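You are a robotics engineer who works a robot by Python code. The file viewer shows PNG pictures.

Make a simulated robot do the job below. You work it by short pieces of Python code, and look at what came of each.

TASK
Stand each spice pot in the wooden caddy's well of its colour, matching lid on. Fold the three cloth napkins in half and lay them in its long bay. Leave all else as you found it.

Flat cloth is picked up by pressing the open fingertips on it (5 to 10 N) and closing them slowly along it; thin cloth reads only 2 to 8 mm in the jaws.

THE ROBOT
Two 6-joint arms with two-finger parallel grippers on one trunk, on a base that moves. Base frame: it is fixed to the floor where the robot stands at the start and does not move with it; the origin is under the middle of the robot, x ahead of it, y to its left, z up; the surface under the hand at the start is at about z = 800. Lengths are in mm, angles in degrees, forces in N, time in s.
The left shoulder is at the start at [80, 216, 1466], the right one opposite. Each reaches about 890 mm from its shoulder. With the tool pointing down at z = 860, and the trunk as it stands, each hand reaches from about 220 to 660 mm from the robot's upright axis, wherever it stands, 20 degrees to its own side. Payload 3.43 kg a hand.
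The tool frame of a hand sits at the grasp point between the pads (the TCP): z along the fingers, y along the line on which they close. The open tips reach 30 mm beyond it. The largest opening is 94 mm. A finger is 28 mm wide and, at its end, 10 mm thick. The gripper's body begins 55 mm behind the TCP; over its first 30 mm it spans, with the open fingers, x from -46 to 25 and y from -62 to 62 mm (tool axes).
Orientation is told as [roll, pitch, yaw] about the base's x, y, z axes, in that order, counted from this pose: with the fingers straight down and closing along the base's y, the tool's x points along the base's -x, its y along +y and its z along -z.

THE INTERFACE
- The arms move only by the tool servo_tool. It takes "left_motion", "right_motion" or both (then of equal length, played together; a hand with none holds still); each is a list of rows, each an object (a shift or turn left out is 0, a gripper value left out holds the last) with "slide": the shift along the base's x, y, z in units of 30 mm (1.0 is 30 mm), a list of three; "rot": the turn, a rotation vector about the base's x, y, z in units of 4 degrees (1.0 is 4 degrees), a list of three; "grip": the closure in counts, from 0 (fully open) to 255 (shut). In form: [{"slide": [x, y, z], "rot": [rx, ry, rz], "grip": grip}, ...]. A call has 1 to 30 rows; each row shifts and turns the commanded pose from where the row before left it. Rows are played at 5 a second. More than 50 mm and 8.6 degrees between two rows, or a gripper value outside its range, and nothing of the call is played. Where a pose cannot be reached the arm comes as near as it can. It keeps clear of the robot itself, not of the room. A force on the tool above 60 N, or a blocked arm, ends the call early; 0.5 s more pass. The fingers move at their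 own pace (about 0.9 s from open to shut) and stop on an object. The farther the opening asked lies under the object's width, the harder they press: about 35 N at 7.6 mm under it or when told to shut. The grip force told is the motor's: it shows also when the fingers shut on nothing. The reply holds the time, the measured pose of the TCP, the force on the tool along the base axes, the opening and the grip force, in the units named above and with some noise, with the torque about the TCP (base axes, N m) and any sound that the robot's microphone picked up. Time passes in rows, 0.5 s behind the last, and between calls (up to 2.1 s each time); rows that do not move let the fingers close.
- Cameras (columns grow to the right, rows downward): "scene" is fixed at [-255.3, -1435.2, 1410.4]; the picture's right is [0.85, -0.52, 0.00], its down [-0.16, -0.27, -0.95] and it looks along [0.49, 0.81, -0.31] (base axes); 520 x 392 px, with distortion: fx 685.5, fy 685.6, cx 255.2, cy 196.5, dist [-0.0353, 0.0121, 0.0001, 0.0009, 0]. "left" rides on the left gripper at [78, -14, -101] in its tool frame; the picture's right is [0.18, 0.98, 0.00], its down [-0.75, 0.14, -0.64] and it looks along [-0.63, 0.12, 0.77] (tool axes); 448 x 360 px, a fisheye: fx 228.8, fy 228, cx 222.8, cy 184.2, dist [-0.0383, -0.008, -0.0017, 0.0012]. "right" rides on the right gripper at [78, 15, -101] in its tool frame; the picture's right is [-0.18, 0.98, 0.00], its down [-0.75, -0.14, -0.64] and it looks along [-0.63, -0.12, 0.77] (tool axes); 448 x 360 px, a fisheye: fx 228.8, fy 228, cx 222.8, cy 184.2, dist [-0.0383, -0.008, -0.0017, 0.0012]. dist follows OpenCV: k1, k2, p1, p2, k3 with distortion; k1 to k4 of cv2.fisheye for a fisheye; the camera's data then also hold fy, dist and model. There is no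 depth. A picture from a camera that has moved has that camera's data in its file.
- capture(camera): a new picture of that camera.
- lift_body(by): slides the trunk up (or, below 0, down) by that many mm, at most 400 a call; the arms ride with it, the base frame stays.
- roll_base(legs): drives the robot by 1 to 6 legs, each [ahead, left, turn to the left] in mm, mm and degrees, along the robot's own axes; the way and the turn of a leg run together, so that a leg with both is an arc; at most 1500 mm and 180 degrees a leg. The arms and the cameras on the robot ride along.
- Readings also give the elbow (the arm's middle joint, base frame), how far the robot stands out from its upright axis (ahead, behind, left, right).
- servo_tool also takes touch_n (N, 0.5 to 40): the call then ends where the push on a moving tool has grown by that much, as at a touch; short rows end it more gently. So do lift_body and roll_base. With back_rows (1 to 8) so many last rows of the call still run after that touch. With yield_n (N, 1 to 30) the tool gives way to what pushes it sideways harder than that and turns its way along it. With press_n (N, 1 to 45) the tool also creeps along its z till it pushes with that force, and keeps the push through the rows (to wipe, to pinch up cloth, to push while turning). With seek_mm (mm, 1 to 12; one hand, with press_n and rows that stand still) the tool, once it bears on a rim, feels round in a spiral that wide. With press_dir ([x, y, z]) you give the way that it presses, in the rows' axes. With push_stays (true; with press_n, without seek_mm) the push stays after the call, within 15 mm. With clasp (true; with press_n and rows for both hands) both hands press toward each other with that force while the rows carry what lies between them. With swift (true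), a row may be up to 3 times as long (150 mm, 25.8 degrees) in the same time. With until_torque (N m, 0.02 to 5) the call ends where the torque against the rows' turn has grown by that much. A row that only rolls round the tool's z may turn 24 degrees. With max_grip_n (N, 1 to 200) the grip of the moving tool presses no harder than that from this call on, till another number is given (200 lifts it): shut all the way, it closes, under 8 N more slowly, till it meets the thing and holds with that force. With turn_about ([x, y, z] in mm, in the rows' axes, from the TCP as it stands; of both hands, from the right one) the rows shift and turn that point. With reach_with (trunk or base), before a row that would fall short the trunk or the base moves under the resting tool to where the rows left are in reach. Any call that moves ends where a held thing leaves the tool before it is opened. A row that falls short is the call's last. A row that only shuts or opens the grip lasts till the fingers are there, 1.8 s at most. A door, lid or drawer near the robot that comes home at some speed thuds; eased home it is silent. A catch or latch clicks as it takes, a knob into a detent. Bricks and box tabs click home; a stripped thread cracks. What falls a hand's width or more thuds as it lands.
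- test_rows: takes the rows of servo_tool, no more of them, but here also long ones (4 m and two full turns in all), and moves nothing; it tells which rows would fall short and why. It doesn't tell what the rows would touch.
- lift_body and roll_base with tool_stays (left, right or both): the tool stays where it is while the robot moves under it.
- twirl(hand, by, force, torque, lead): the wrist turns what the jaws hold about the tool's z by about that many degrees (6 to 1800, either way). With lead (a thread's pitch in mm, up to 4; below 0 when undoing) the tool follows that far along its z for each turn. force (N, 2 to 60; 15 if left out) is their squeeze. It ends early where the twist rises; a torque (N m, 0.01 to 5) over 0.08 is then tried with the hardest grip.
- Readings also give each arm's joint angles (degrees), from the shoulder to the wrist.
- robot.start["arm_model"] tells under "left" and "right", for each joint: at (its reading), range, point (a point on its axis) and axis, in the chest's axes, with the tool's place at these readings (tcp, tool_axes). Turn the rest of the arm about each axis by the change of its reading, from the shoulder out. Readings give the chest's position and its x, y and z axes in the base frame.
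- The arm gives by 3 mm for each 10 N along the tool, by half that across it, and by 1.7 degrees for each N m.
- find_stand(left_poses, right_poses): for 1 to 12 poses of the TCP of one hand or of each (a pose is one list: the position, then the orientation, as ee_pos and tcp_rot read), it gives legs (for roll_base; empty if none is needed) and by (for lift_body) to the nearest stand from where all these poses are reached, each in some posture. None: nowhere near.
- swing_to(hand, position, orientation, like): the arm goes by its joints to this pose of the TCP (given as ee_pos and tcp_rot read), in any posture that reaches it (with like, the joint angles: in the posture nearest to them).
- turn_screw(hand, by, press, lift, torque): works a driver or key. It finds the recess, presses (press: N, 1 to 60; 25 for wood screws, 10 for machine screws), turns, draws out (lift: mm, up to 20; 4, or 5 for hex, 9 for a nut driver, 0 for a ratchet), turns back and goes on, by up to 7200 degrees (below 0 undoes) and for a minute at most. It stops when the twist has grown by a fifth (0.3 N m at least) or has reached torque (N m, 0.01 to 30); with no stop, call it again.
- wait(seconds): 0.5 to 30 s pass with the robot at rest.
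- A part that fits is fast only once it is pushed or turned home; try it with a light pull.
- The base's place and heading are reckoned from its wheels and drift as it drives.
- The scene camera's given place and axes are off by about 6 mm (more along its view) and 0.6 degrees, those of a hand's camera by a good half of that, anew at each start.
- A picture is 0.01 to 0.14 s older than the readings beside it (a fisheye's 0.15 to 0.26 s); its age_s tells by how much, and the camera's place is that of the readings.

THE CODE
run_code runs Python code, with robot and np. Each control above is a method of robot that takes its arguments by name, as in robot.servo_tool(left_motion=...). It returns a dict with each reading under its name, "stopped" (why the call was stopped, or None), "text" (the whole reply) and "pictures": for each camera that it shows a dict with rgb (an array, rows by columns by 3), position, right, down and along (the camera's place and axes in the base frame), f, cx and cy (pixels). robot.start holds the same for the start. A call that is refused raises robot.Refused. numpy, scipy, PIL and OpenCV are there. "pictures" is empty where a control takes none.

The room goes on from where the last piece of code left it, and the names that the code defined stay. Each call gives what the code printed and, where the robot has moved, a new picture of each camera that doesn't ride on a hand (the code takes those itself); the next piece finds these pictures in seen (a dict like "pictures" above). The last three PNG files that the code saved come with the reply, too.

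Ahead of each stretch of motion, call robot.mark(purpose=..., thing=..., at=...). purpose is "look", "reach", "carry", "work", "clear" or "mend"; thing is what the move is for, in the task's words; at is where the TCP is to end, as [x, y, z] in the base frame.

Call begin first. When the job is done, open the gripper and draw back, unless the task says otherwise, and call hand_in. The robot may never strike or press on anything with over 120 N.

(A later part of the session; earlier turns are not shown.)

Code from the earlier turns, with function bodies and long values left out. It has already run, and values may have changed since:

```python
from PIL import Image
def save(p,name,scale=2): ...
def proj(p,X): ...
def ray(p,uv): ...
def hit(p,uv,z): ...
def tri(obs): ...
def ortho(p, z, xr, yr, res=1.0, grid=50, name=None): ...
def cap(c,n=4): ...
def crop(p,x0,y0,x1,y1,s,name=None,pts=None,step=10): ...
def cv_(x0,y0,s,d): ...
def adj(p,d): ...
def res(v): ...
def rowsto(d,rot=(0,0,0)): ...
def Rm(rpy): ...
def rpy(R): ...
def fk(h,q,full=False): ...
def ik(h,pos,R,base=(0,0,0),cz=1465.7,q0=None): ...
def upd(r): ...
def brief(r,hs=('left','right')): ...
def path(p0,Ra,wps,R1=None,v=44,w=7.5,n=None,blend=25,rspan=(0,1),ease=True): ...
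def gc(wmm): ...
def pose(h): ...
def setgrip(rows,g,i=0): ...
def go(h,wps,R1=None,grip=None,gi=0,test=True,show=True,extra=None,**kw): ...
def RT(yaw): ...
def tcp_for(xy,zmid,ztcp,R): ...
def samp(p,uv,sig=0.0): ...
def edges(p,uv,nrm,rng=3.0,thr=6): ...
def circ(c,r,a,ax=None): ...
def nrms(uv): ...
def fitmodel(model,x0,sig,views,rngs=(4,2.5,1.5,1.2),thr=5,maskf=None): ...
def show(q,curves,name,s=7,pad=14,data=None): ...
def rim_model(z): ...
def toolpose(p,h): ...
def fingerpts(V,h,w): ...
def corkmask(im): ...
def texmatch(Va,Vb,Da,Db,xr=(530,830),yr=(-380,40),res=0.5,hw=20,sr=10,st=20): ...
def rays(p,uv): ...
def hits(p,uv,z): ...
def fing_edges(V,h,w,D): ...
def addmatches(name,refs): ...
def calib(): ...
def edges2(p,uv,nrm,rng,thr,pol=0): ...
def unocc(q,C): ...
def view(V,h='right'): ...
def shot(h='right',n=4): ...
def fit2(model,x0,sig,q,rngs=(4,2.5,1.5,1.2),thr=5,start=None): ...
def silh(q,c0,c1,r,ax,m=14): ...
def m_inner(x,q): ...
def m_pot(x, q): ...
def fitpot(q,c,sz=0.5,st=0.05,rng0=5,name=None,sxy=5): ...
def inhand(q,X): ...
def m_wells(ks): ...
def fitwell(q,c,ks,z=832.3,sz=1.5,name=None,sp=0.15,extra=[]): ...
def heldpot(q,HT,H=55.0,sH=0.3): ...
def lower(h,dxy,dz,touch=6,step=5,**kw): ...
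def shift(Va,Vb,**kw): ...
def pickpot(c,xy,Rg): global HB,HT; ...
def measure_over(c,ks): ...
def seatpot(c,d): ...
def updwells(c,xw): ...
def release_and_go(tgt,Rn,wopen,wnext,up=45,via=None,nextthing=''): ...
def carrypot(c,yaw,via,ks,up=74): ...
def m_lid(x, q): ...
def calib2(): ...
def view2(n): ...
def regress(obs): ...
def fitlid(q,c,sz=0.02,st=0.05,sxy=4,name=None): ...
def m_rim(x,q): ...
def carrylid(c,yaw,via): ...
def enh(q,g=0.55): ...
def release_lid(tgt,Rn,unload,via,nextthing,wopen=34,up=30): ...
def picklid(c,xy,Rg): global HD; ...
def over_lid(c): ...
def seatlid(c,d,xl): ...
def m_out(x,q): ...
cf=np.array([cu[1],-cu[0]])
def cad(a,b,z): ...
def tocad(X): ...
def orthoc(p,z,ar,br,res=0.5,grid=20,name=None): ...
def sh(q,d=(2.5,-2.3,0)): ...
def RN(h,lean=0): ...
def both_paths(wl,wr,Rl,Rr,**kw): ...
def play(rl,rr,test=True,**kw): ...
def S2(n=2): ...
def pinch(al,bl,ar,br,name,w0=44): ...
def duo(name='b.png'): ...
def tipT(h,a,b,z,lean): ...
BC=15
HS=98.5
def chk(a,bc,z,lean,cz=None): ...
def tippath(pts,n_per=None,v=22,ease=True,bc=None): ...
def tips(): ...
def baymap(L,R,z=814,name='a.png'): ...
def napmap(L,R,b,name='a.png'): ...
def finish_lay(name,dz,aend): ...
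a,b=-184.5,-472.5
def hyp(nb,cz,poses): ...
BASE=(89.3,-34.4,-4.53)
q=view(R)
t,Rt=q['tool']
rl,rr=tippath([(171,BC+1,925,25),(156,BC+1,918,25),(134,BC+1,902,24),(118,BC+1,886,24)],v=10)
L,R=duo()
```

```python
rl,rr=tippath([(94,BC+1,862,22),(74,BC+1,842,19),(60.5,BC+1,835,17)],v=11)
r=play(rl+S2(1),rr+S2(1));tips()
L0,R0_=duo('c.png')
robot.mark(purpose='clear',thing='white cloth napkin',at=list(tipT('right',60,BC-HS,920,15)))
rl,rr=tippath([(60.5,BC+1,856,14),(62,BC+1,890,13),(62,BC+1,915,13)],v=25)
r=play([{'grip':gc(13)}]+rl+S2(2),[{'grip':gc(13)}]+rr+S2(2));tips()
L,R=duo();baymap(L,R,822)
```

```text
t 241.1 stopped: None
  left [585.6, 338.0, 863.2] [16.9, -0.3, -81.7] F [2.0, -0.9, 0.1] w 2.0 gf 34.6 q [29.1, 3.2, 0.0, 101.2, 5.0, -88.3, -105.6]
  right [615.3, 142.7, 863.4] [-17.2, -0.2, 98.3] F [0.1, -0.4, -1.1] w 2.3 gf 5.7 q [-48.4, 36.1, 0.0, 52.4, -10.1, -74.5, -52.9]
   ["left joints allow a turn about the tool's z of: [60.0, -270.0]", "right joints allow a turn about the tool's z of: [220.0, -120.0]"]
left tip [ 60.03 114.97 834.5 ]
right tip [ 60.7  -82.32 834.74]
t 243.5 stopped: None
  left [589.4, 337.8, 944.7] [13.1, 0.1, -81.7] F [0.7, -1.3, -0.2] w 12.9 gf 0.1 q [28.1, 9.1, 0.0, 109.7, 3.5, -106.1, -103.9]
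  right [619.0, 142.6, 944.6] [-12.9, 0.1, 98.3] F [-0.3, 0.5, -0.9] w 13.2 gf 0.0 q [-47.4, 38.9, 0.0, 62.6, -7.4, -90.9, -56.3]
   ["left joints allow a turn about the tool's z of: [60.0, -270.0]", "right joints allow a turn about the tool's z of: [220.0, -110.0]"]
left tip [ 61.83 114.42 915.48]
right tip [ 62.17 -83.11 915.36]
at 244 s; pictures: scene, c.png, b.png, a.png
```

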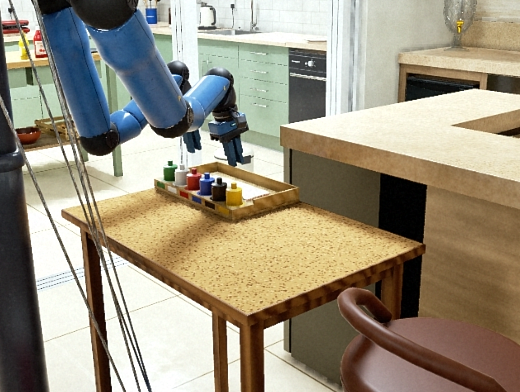

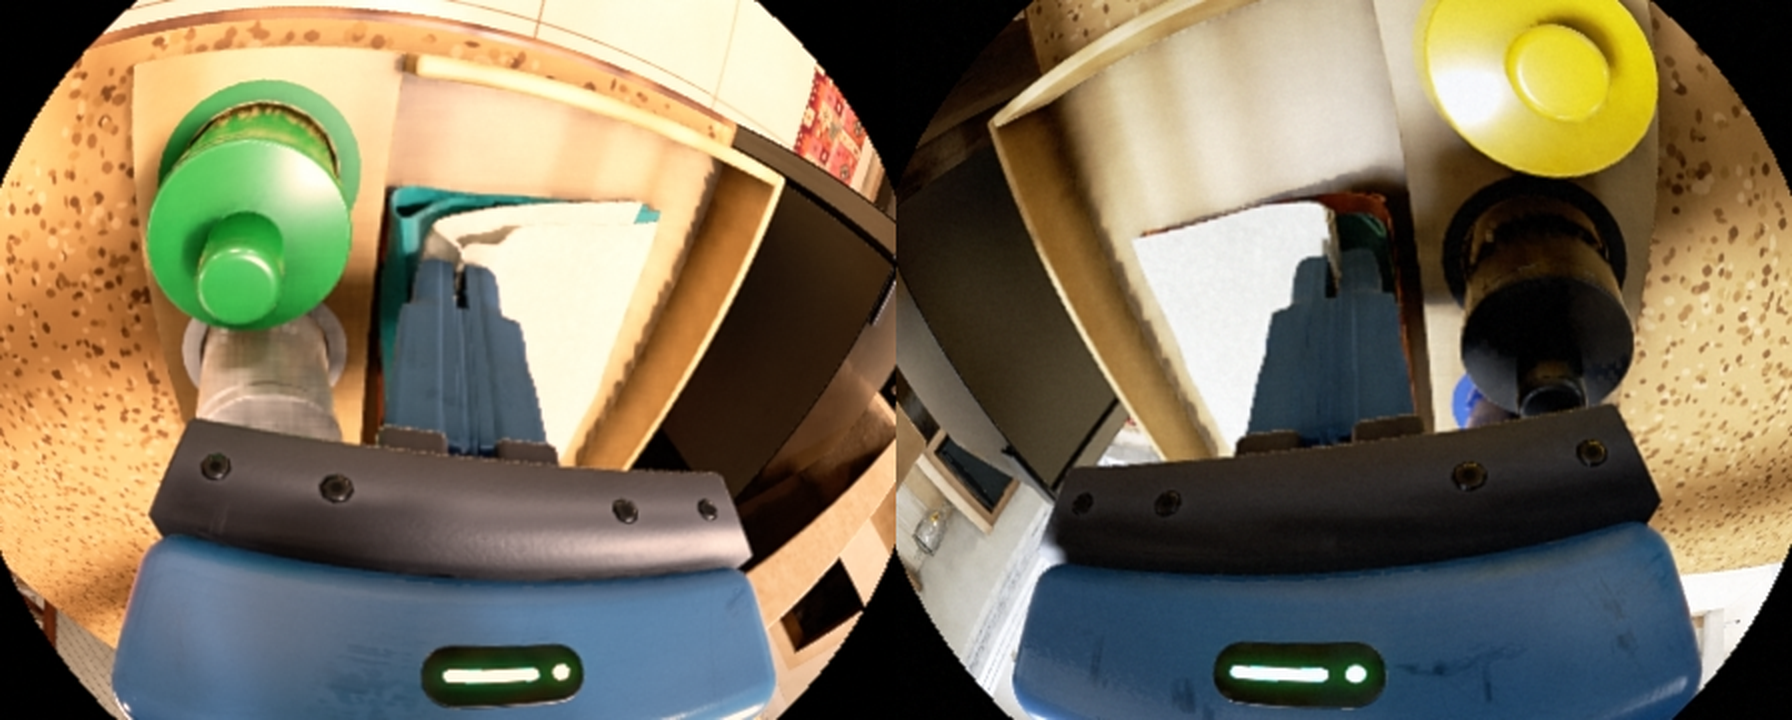

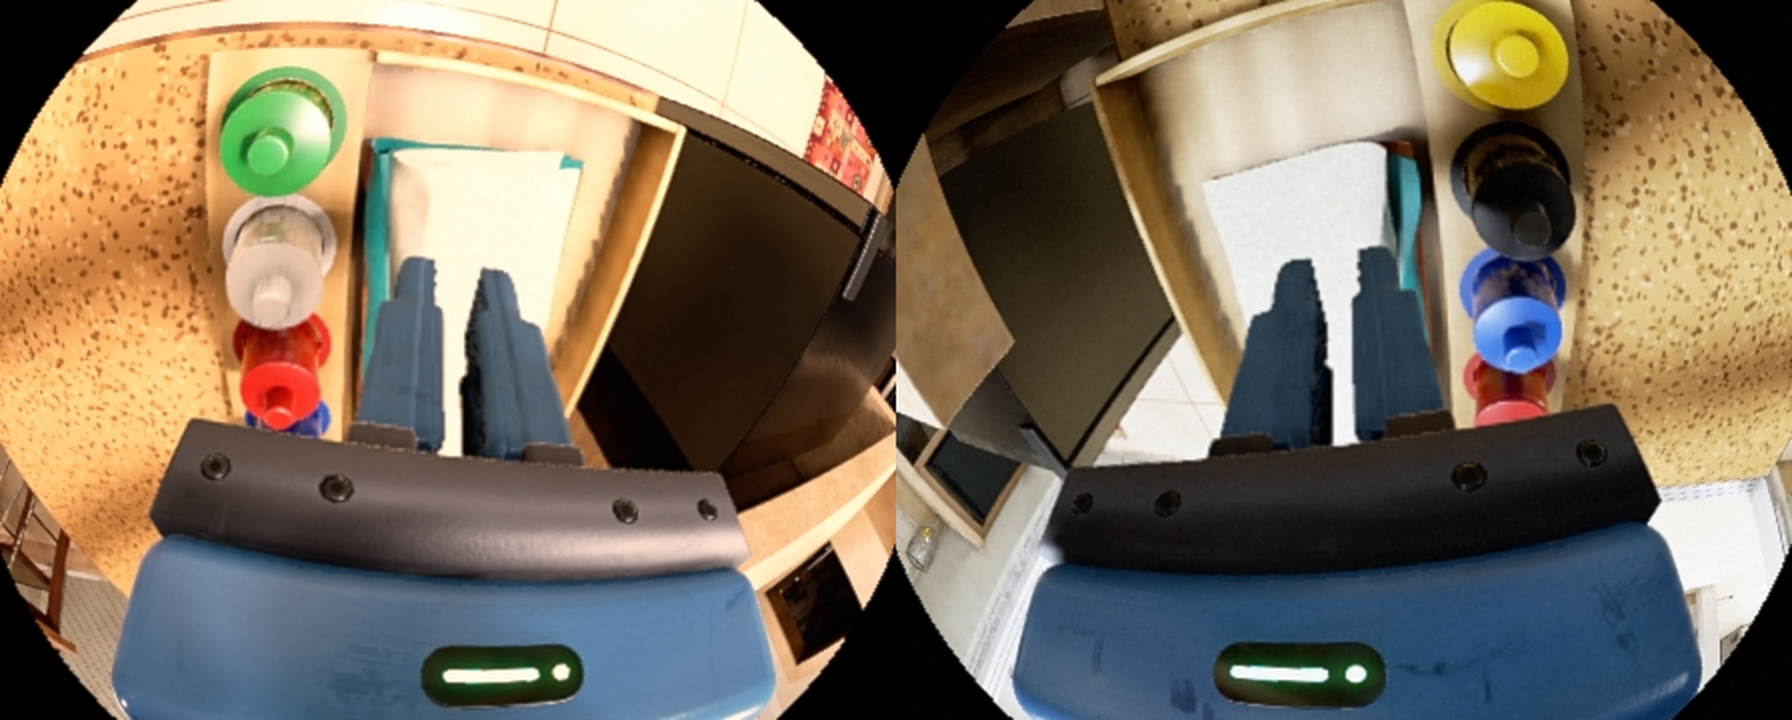

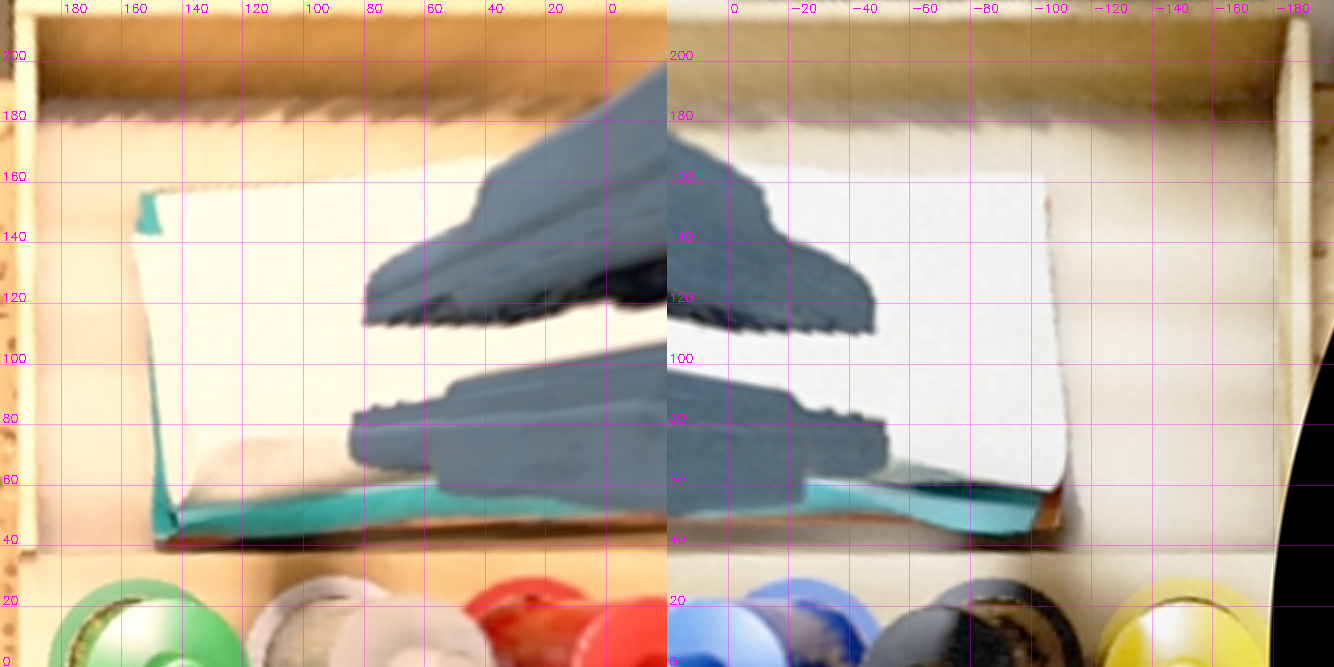

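```python
L=shot('left',8);R=shot('right',8)
Image.fromarray(np.hstack([crop(enh(L,3.0),175,60,255,190,8),crop(enh(R,2.5),200,60,280,190,8)])).save('b.png')
S=cap('scene',10);crop(enh(S,2.0),160,155,280,215,12,'c.png')
Image.fromarray(np.hstack([crop(enh(L0,2.5),180,80,280,180,7),crop(enh(R0_,0.8),175,80,275,180,7)])).save('a.png')
```

```text
at 244 s; pictures: b.png, c.png, a.png
```

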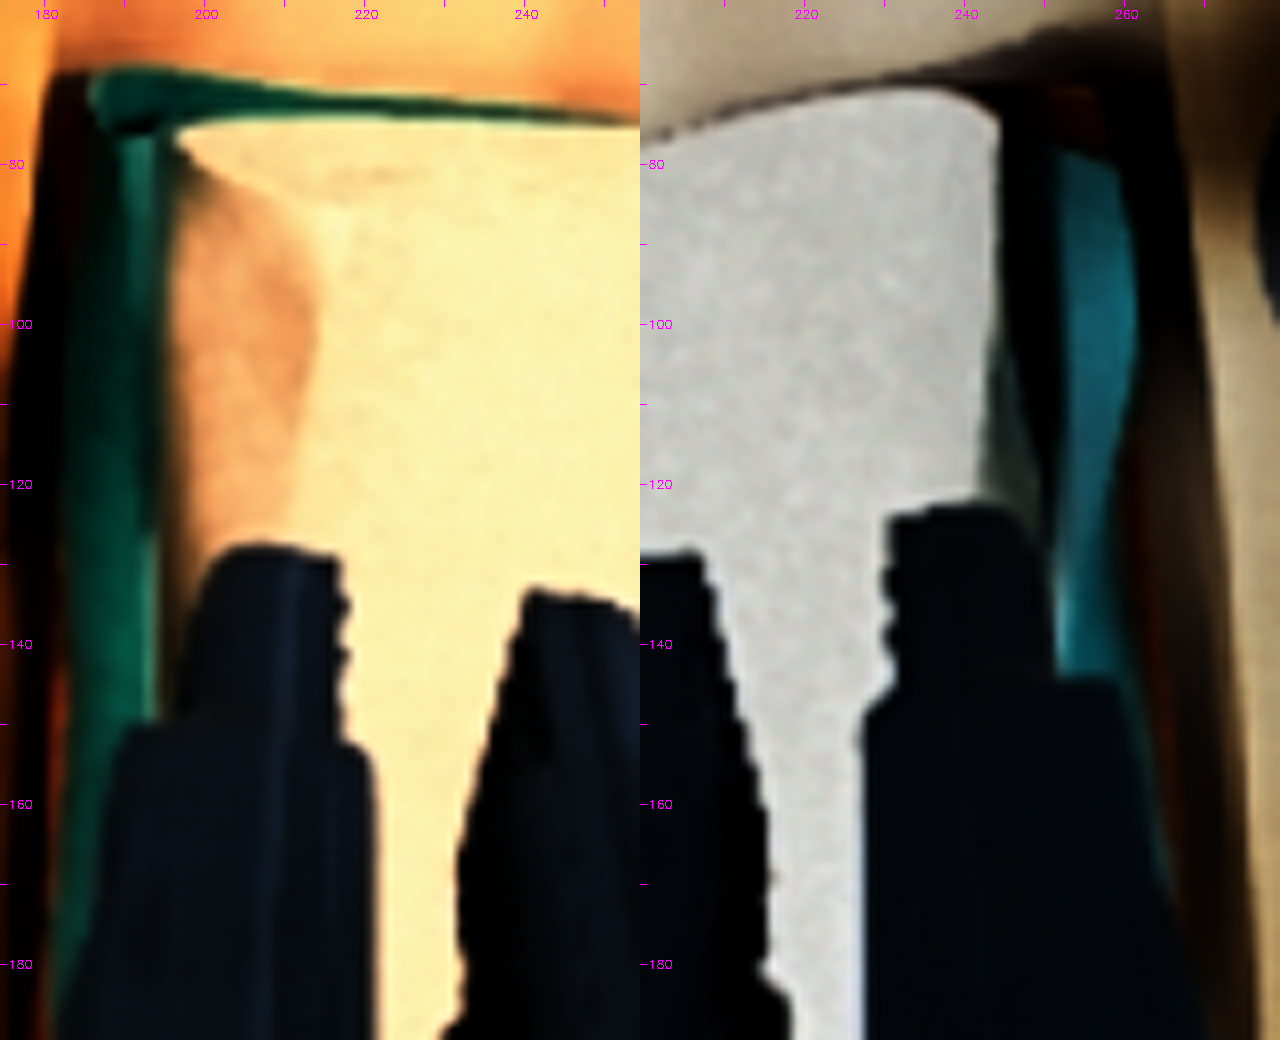

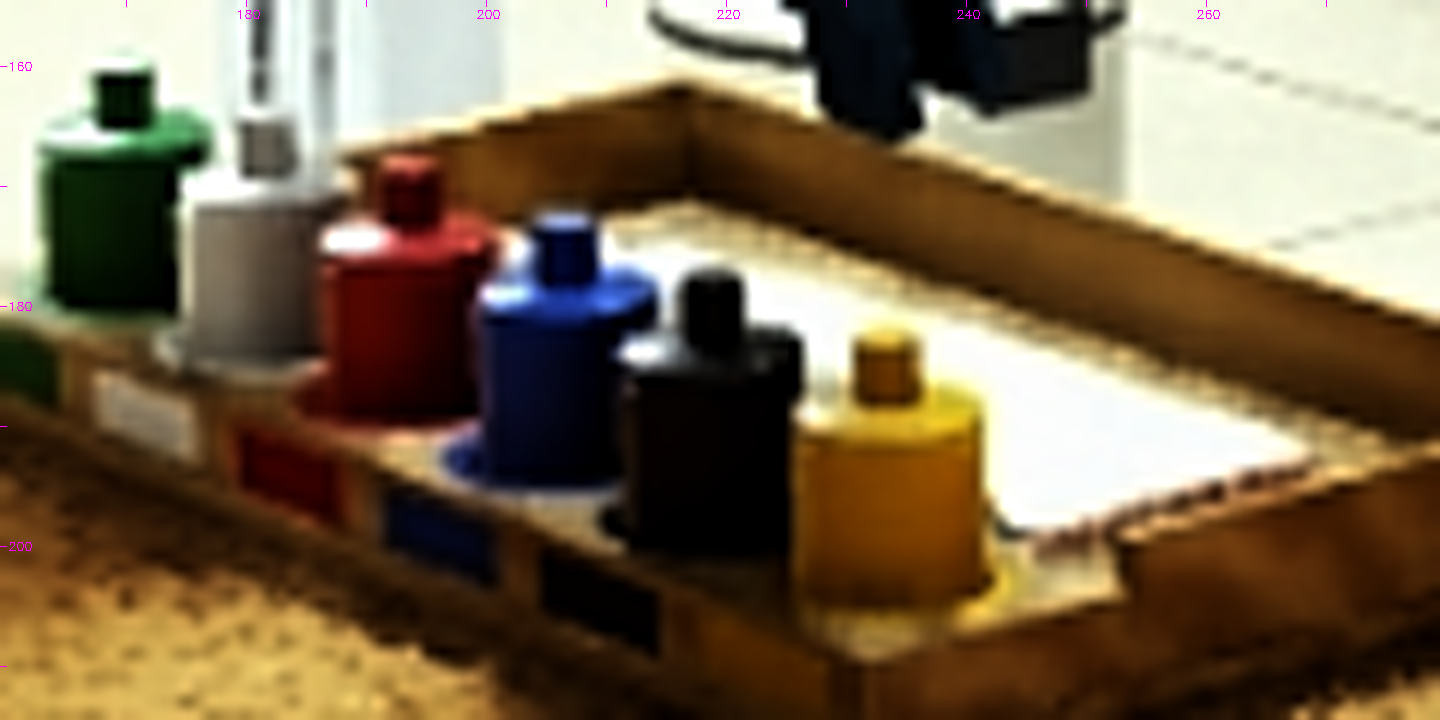

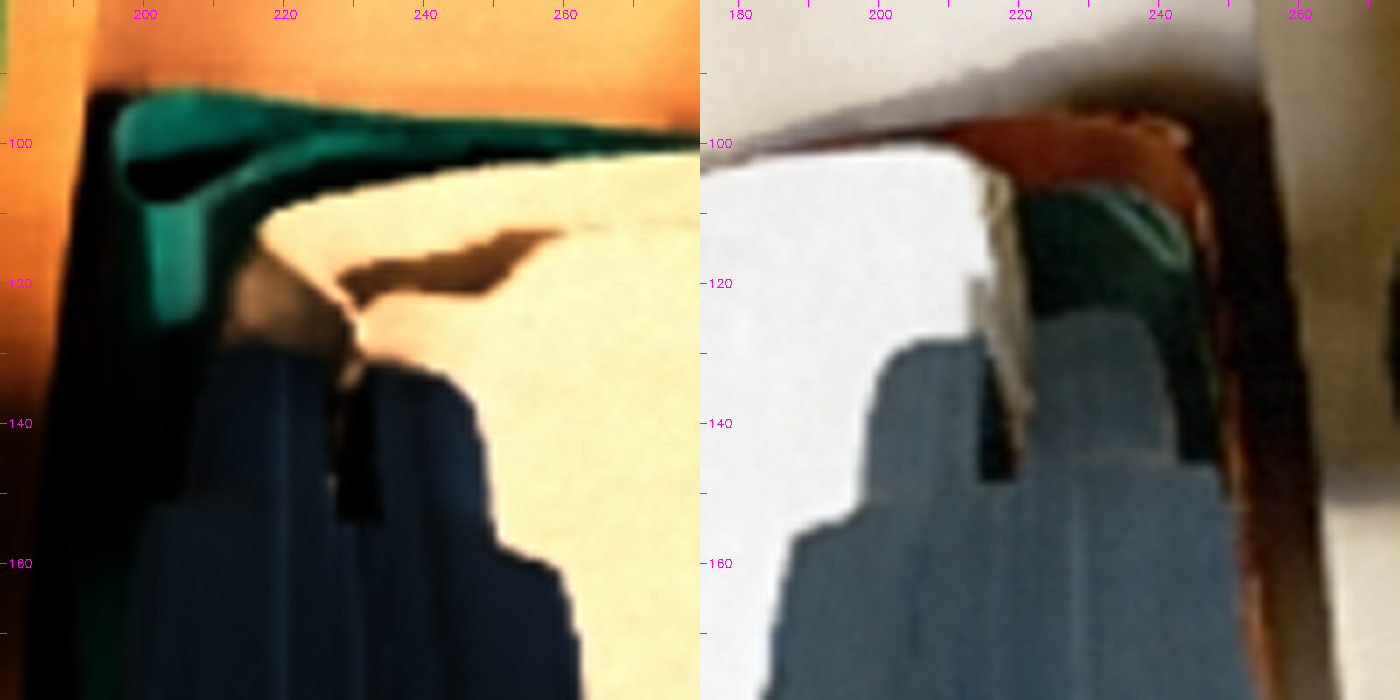

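```python
L1w,R1w=L,R
robot.mark(purpose='mend',thing='folded cloth napkins',at=list(tipT('right',146,BC+1-HS,822,18)))
HS0=HS;HS=88
rl,rr=tippath([(131,BC+3,916,18)],v=25)
rl[0]['grip']=255;rr[0]['grip']=255
r=play(rl,rr);
L2w,R2w=duo('c.png')
r=upd(robot.lift_body(by=-88));brief(r);tips();CZ=r['chest position'][2]
for s_ in [(147,BC+3,820,18),(100,BC+3,845,13),(60,BC+3,835,10)]:
    print(s_,[ (lambda o:(o[0].astype(int).tolist(),o[1]))(ik(h,tipT(h,s_[0],s_[1]+sg*HS,s_[2],s_[3]),RN(h,s_[3]),BASE,CZ)) for h,sg in(('left',1),('right',-1))])
L,R=duo();baymap(L2w,R2w,822)
```

```text
t 245.0 stopped: None
  left [657.6, 339.2, 944.6] [17.7, -0.1, -81.3] F [-0.3, -1.0, 0.4] w 0.0 gf 27.6 q [25.2, 16.0, 0.0, 99.3, 3.7, -98.0, -100.9]
  right [682.8, 165.7, 944.5] [-17.9, 0.1, 98.7] F [0.1, -1.4, -0.4] w 0.0 gf 25.5 q [-45.8, 51.4, 0.0, 38.2, -10.0, -74.7, -56.0]
   ["left joints allow a turn about the tool's z of: [70.0, -270.0]", "right joints allow a turn about the tool's z of: [220.0, -110.0]"]
t 246.6 stopped: None
  left [657.6, 339.4, 857.1] [17.7, -0.1, -81.3] F [1.0, 0.6, 0.0] w 0.0 gf 27.5 q [25.3, 16.1, 0.0, 99.4, 3.7, -98.1, -100.9]
  right [682.9, 165.7, 857.4] [-17.9, 0.1, 98.7] F [-0.6, -1.2, -0.8] w 0.0 gf 25.4 q [-45.8, 51.4, 0.0, 38.5, -10.0, -74.9, -56.1]
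left tip [131.84 105.88 828.52]
right tip [131.31 -69.65 828.85]
(147, 18, 820, 18) [([25, 18, 95, 4, -95, -101], 0.0), ([-45, 59, 21, -10, -65, -55], 0.0)]
(100, 18, 845, 13) [([26, 15, 104, 3, -107, -102], 0.0), ([-46, 48, 49, -7, -86, -57], 0.0)]
(60, 18, 835, 10) [([27, 11, 109, 2, -110, -103], 0.0), ([-48, 42, 58, -6, -92, -56], 0.0)]
at 247 s; pictures: scene, c.png, b.png, a.png
```

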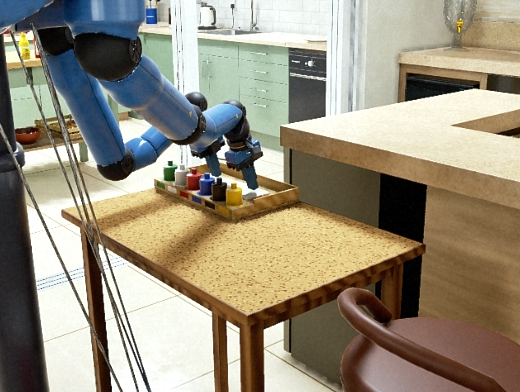

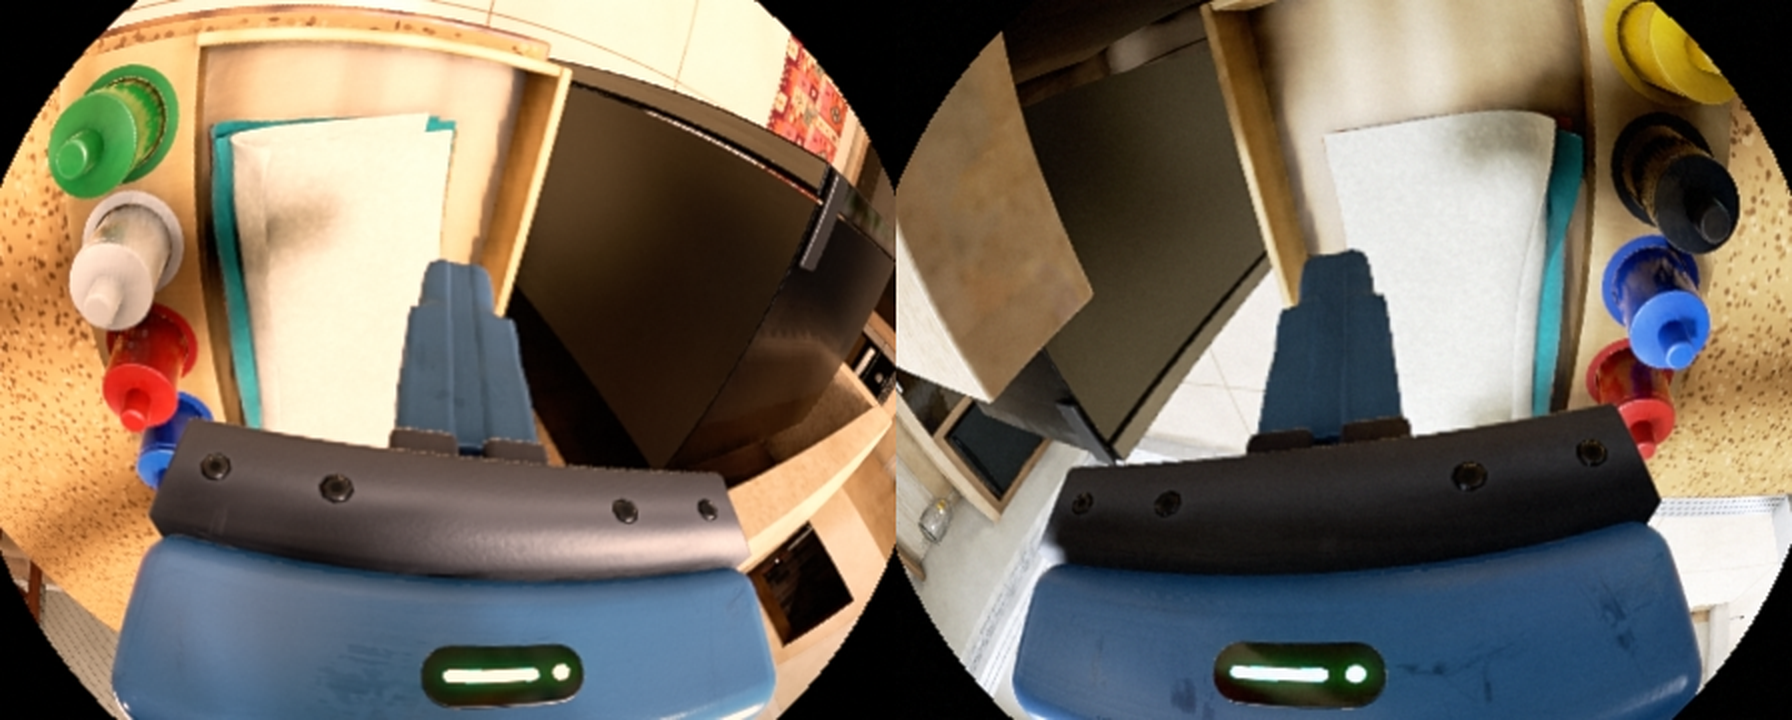

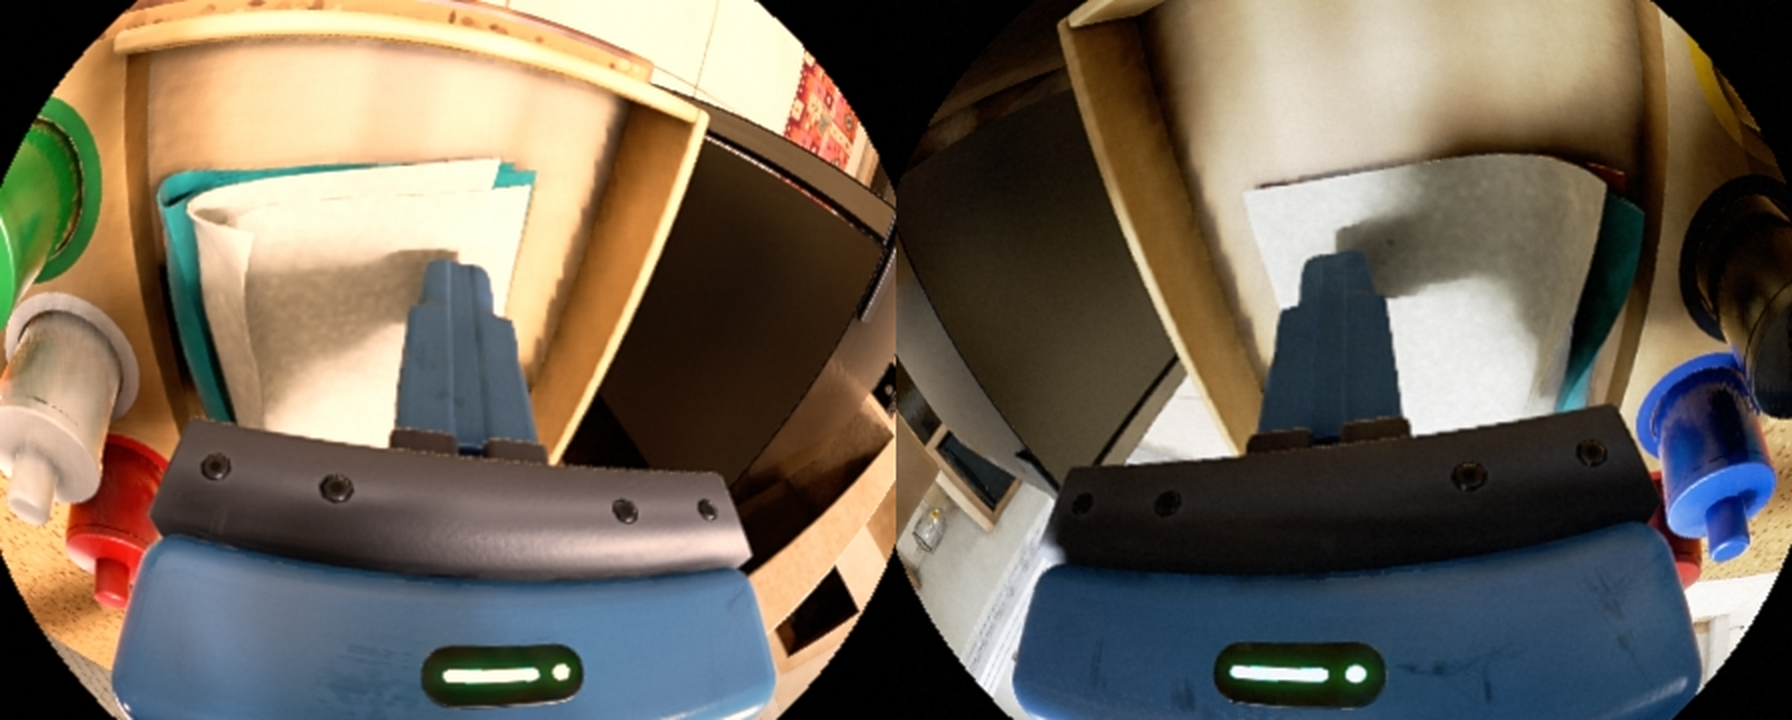

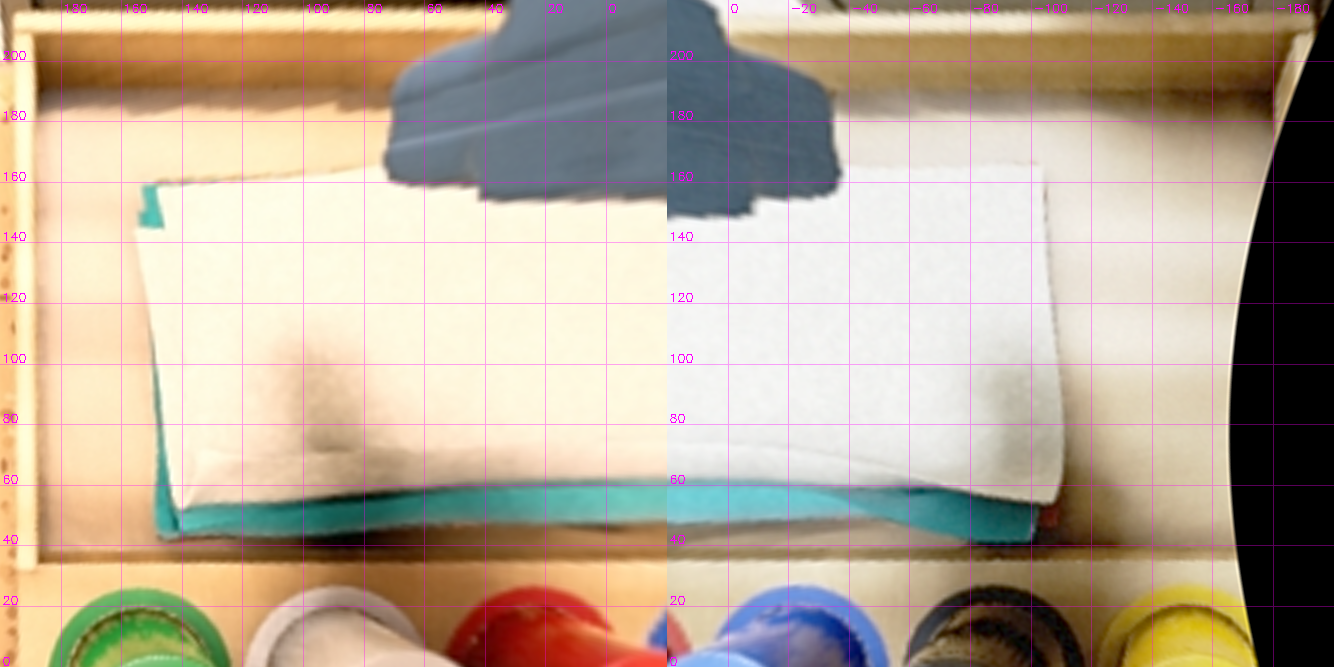

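```python
for nm,u1,u2 in [('white apex left',(265,146),(252,232)),('white B1 left',(232,137),(188,210)),('teal left',(214,128),(160,195)),('white bottom corner',(427,114),(499,159))]:
    X,e=tri([(view(L2w,'left'),np.array(u1)/2-0.25),(view(L,'left'),np.array(u2)/2-0.25)]);print(nm,tocad(X),e)
for nm,u1,u2 in [('white right',(1556-896,120),(1607-896,183)),('teal right',(1582-896,138),(1644-896,213)),('white corner',(1325-896,135),(1243-896,192))]:
    X,e=tri([(view(R2w),np.array(u1)/2-0.25),(view(R),np.array(u2)/2-0.25)]);print(nm,tocad(X),e)
def sl(da,dz=0): return {'slide':[cf[0]*da/30,cf[1]*da/30,dz/30]}
rows=[sl(0,-2.5),sl(0,-2)]+S2(5)+[sl(3),sl(3)]+S2(2)
r=play(rows,[dict(x) for x in rows],press_n=3.5,press_dir=[0,0,-1]);tips()
L3,R3=duo()
A=orthoc(view(L,'left'),818,(30,200),(60,190),0.25);B=orthoc(view(L3,'left'),818,(30,200),(60,190),0.25)
C=orthoc(enh(view(R),0.8),818,(30,200),(-150,-20),0.25);D=orthoc(enh(view(R3),0.8),818,(30,200),(-150,-20),0.25)
Image.fromarray(np.vstack([np.hstack([A,C]),np.hstack([B,D])])).save('a.png')
```

```text
white apex left [ 71.   142.1  850.29] [0.7 0.7]
white B1 left [ 55.   145.35 842.08] [0.5 0.5]
teal left [ 46.77 149.45 839.74] [0.2 0.2]
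white bottom corner [146.86 154.04 813.5 ] [0.3 0.3]
white right [  56.08 -111.7   847.64] [0.7 0.7]
teal right [  44.74 -103.92  843.44] [0.6 0.6]
white corner [ 167.74 -101.83  813.79] [0.1 0.1]
t 248.9 stopped: None
  left [661.7, 339.9, 846.6] [17.8, 0.0, -81.3] F [-0.2, -0.2, 2.6] w 0.0 gf 27.8 q [25.1, 16.3, 0.0, 97.0, 3.6, -95.9, -100.9]
  right [687.4, 166.5, 846.2] [-17.9, 0.2, 98.7] F [-0.9, -0.9, 2.4] w 0.0 gf 25.6 q [-45.6, 54.2, 0.0, 30.8, -10.2, -70.1, -55.4]
   ["left joints allow a turn about the tool's z of: [70.0, -270.0]", "right joints allow a turn about the tool's z of: [220.0, -110.0]"]
left tip [136.02 105.82 818.04]
right tip [135.88 -69.57 817.65]
at 249 s; pictures: scene, b.png, a.png
```

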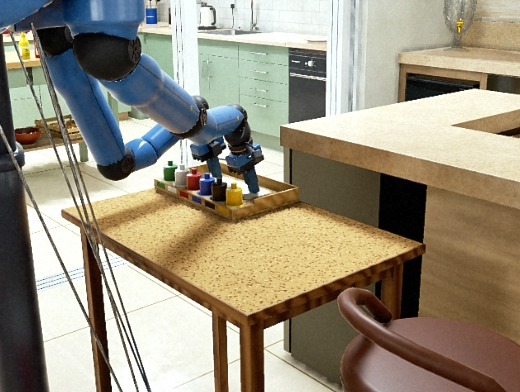

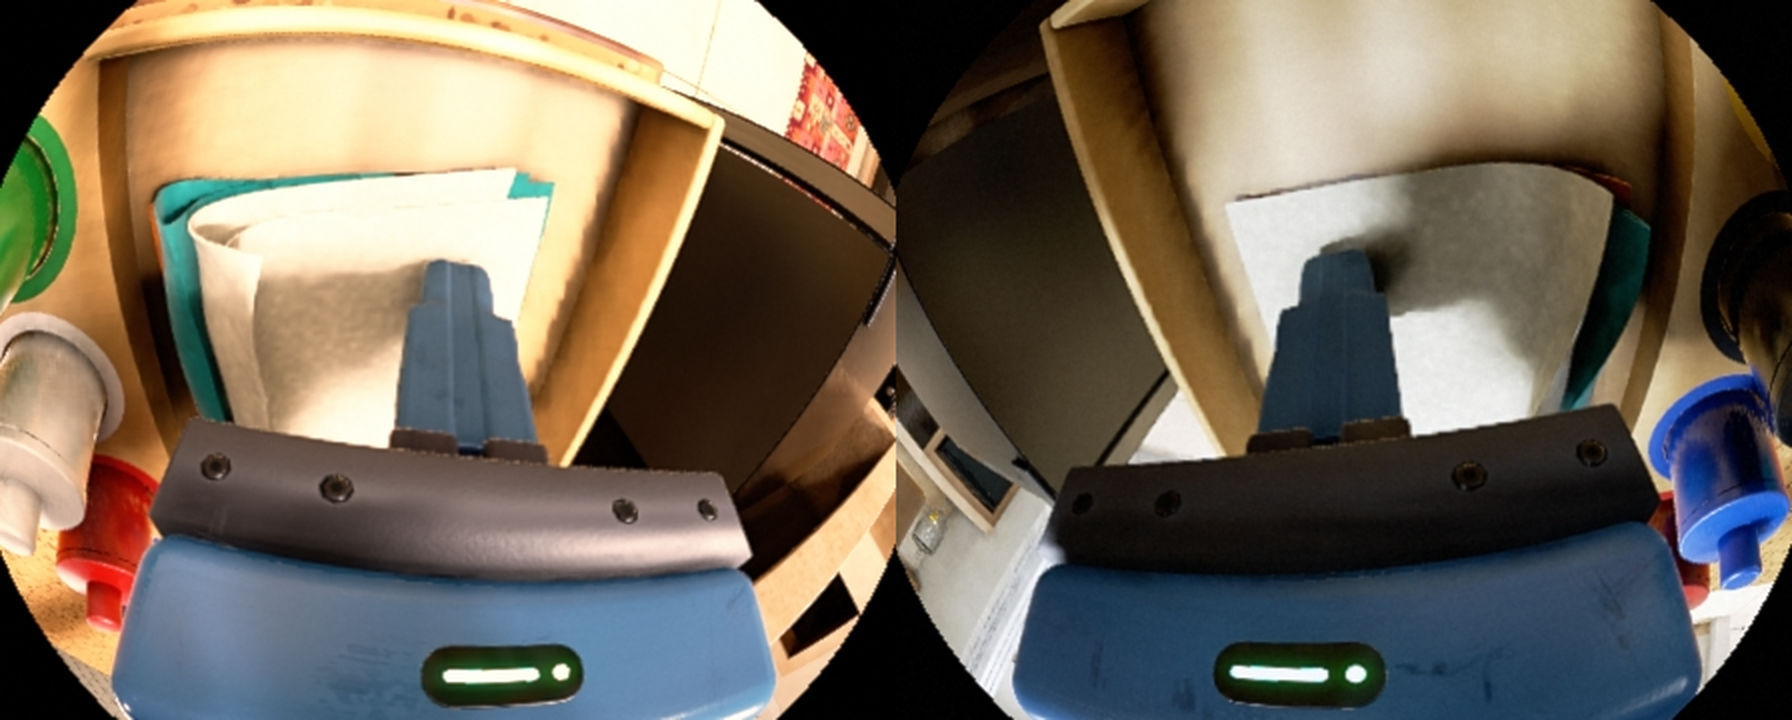

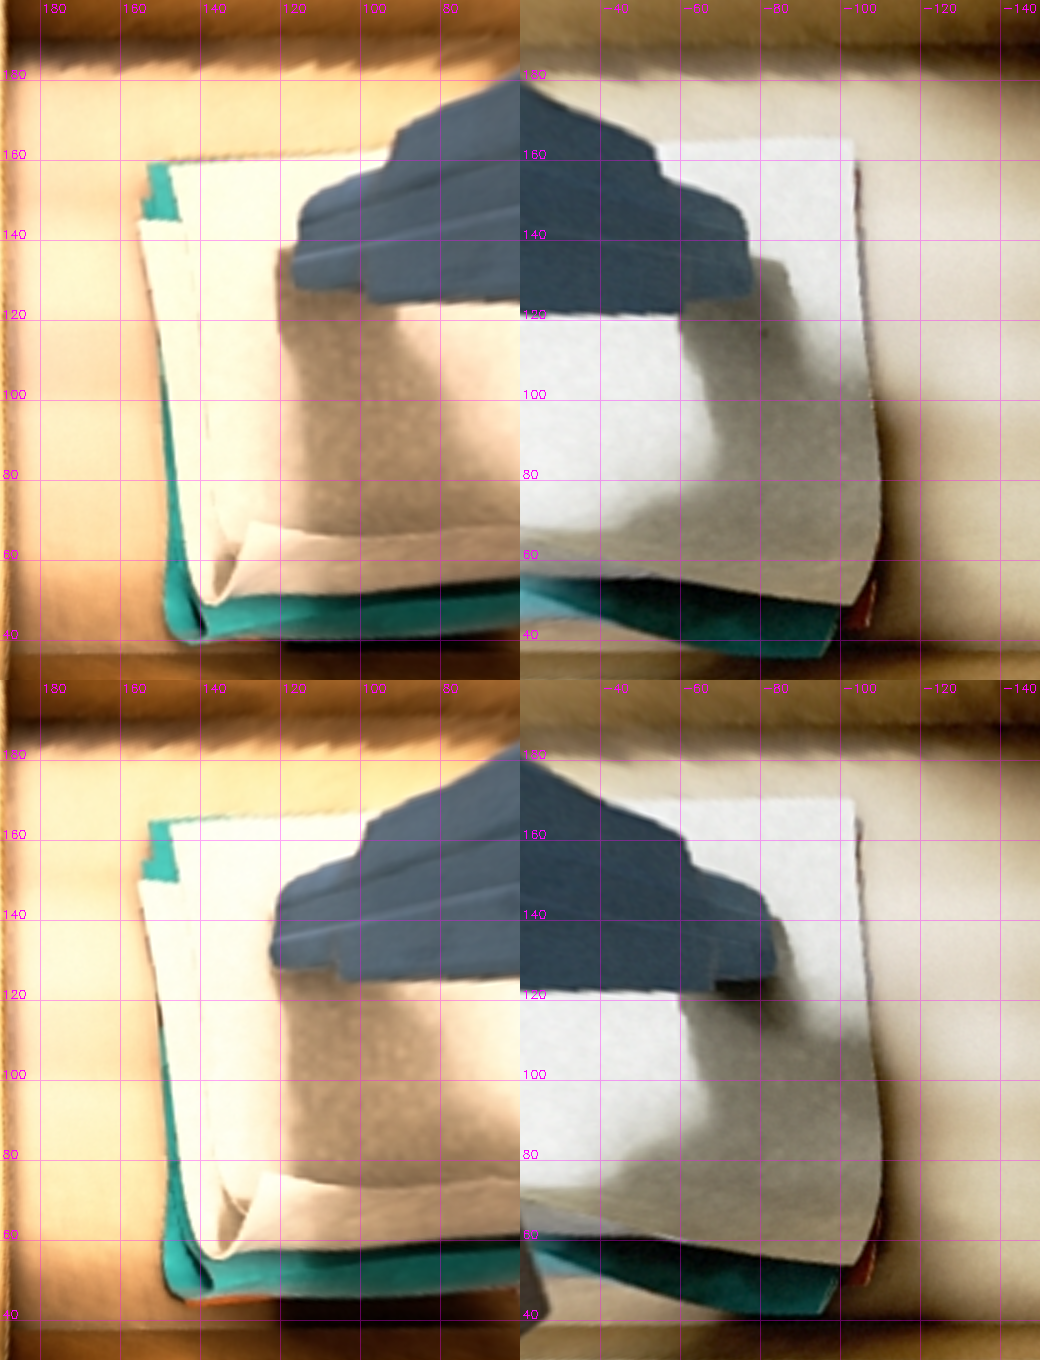

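```python
rows=S2(2)+[sl(3),sl(3.5),sl(3.5),sl(2.5)]+S2(1)
r=play(rows,[dict(x) for x in rows],press_n=3.5,press_dir=[0,0,-1]);tips()
def ends(L,R,z=822,name='a.png',gl=1.6,gr=0.9):
    A=orthoc(enh(view(L,'left'),gl),z,(20,200),(20,190),0.25);C=orthoc(enh(view(R),gr),z,(20,200),(-150,20),0.25)
    Image.fromarray(np.hstack([A,C])).save(name)
rl,rr=tippath([(145,BC+3,829,17),(125,BC+3,836,14),(112,BC+3,838,12)],v=14)
r=play(rl+S2(1),rr+S2(1));tips()
L4,R4=duo();ends(L4,R4)
```

```text
t 250.5 stopped: None
  left [675.0, 341.6, 846.5] [17.7, 0.0, -81.3] F [-0.9, -1.2, 3.1] w 0.0 gf 27.5 q [24.7, 18.3, 0.0, 94.1, 3.5, -95.1, -100.6]
  right [699.0, 167.8, 846.1] [-17.9, 0.2, 98.7] F [-1.9, -0.2, 3.4] w 0.0 gf 25.4 q [-45.0, 62.2, 0.0, 14.3, -10.8, -61.6, -54.4]
   ['right hand out of reach, approached as far as the arm can: row 6 (row 6: the arm is stretched; short by 1.0 mm and 0.0 degrees)', "left joints allow a turn about the tool's z of: [70.0, -270.0]", "right joints allow a turn about the tool's z of: [10.0, -20.0]"]
left tip [149.38 105.54 817.92]
right tip [147.54 -70.   817.55]
t 252.1 stopped: None
  left [641.0, 337.4, 865.7] [12.5, -0.2, -81.3] F [1.4, 0.6, 0.8] w 0.0 gf 27.0 q [25.3, 17.0, 0.0, 100.6, 2.9, -105.4, -101.0]
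  right [667.2, 163.0, 865.2] [-12.0, 0.0, 98.7] F [-0.3, -1.0, -0.5] w 0.0 gf 24.8 q [-45.5, 52.0, 0.0, 39.6, -6.4, -81.5, -57.3]
   ["left joints allow a turn about the tool's z of: [70.0, -270.0]", "right joints allow a turn about the tool's z of: [230.0, -110.0]"]
left tip [112.5  106.3  836.41]
right tip [112.4  -69.96 835.86]
at 252 s; pictures: scene, b.png, a.png
```

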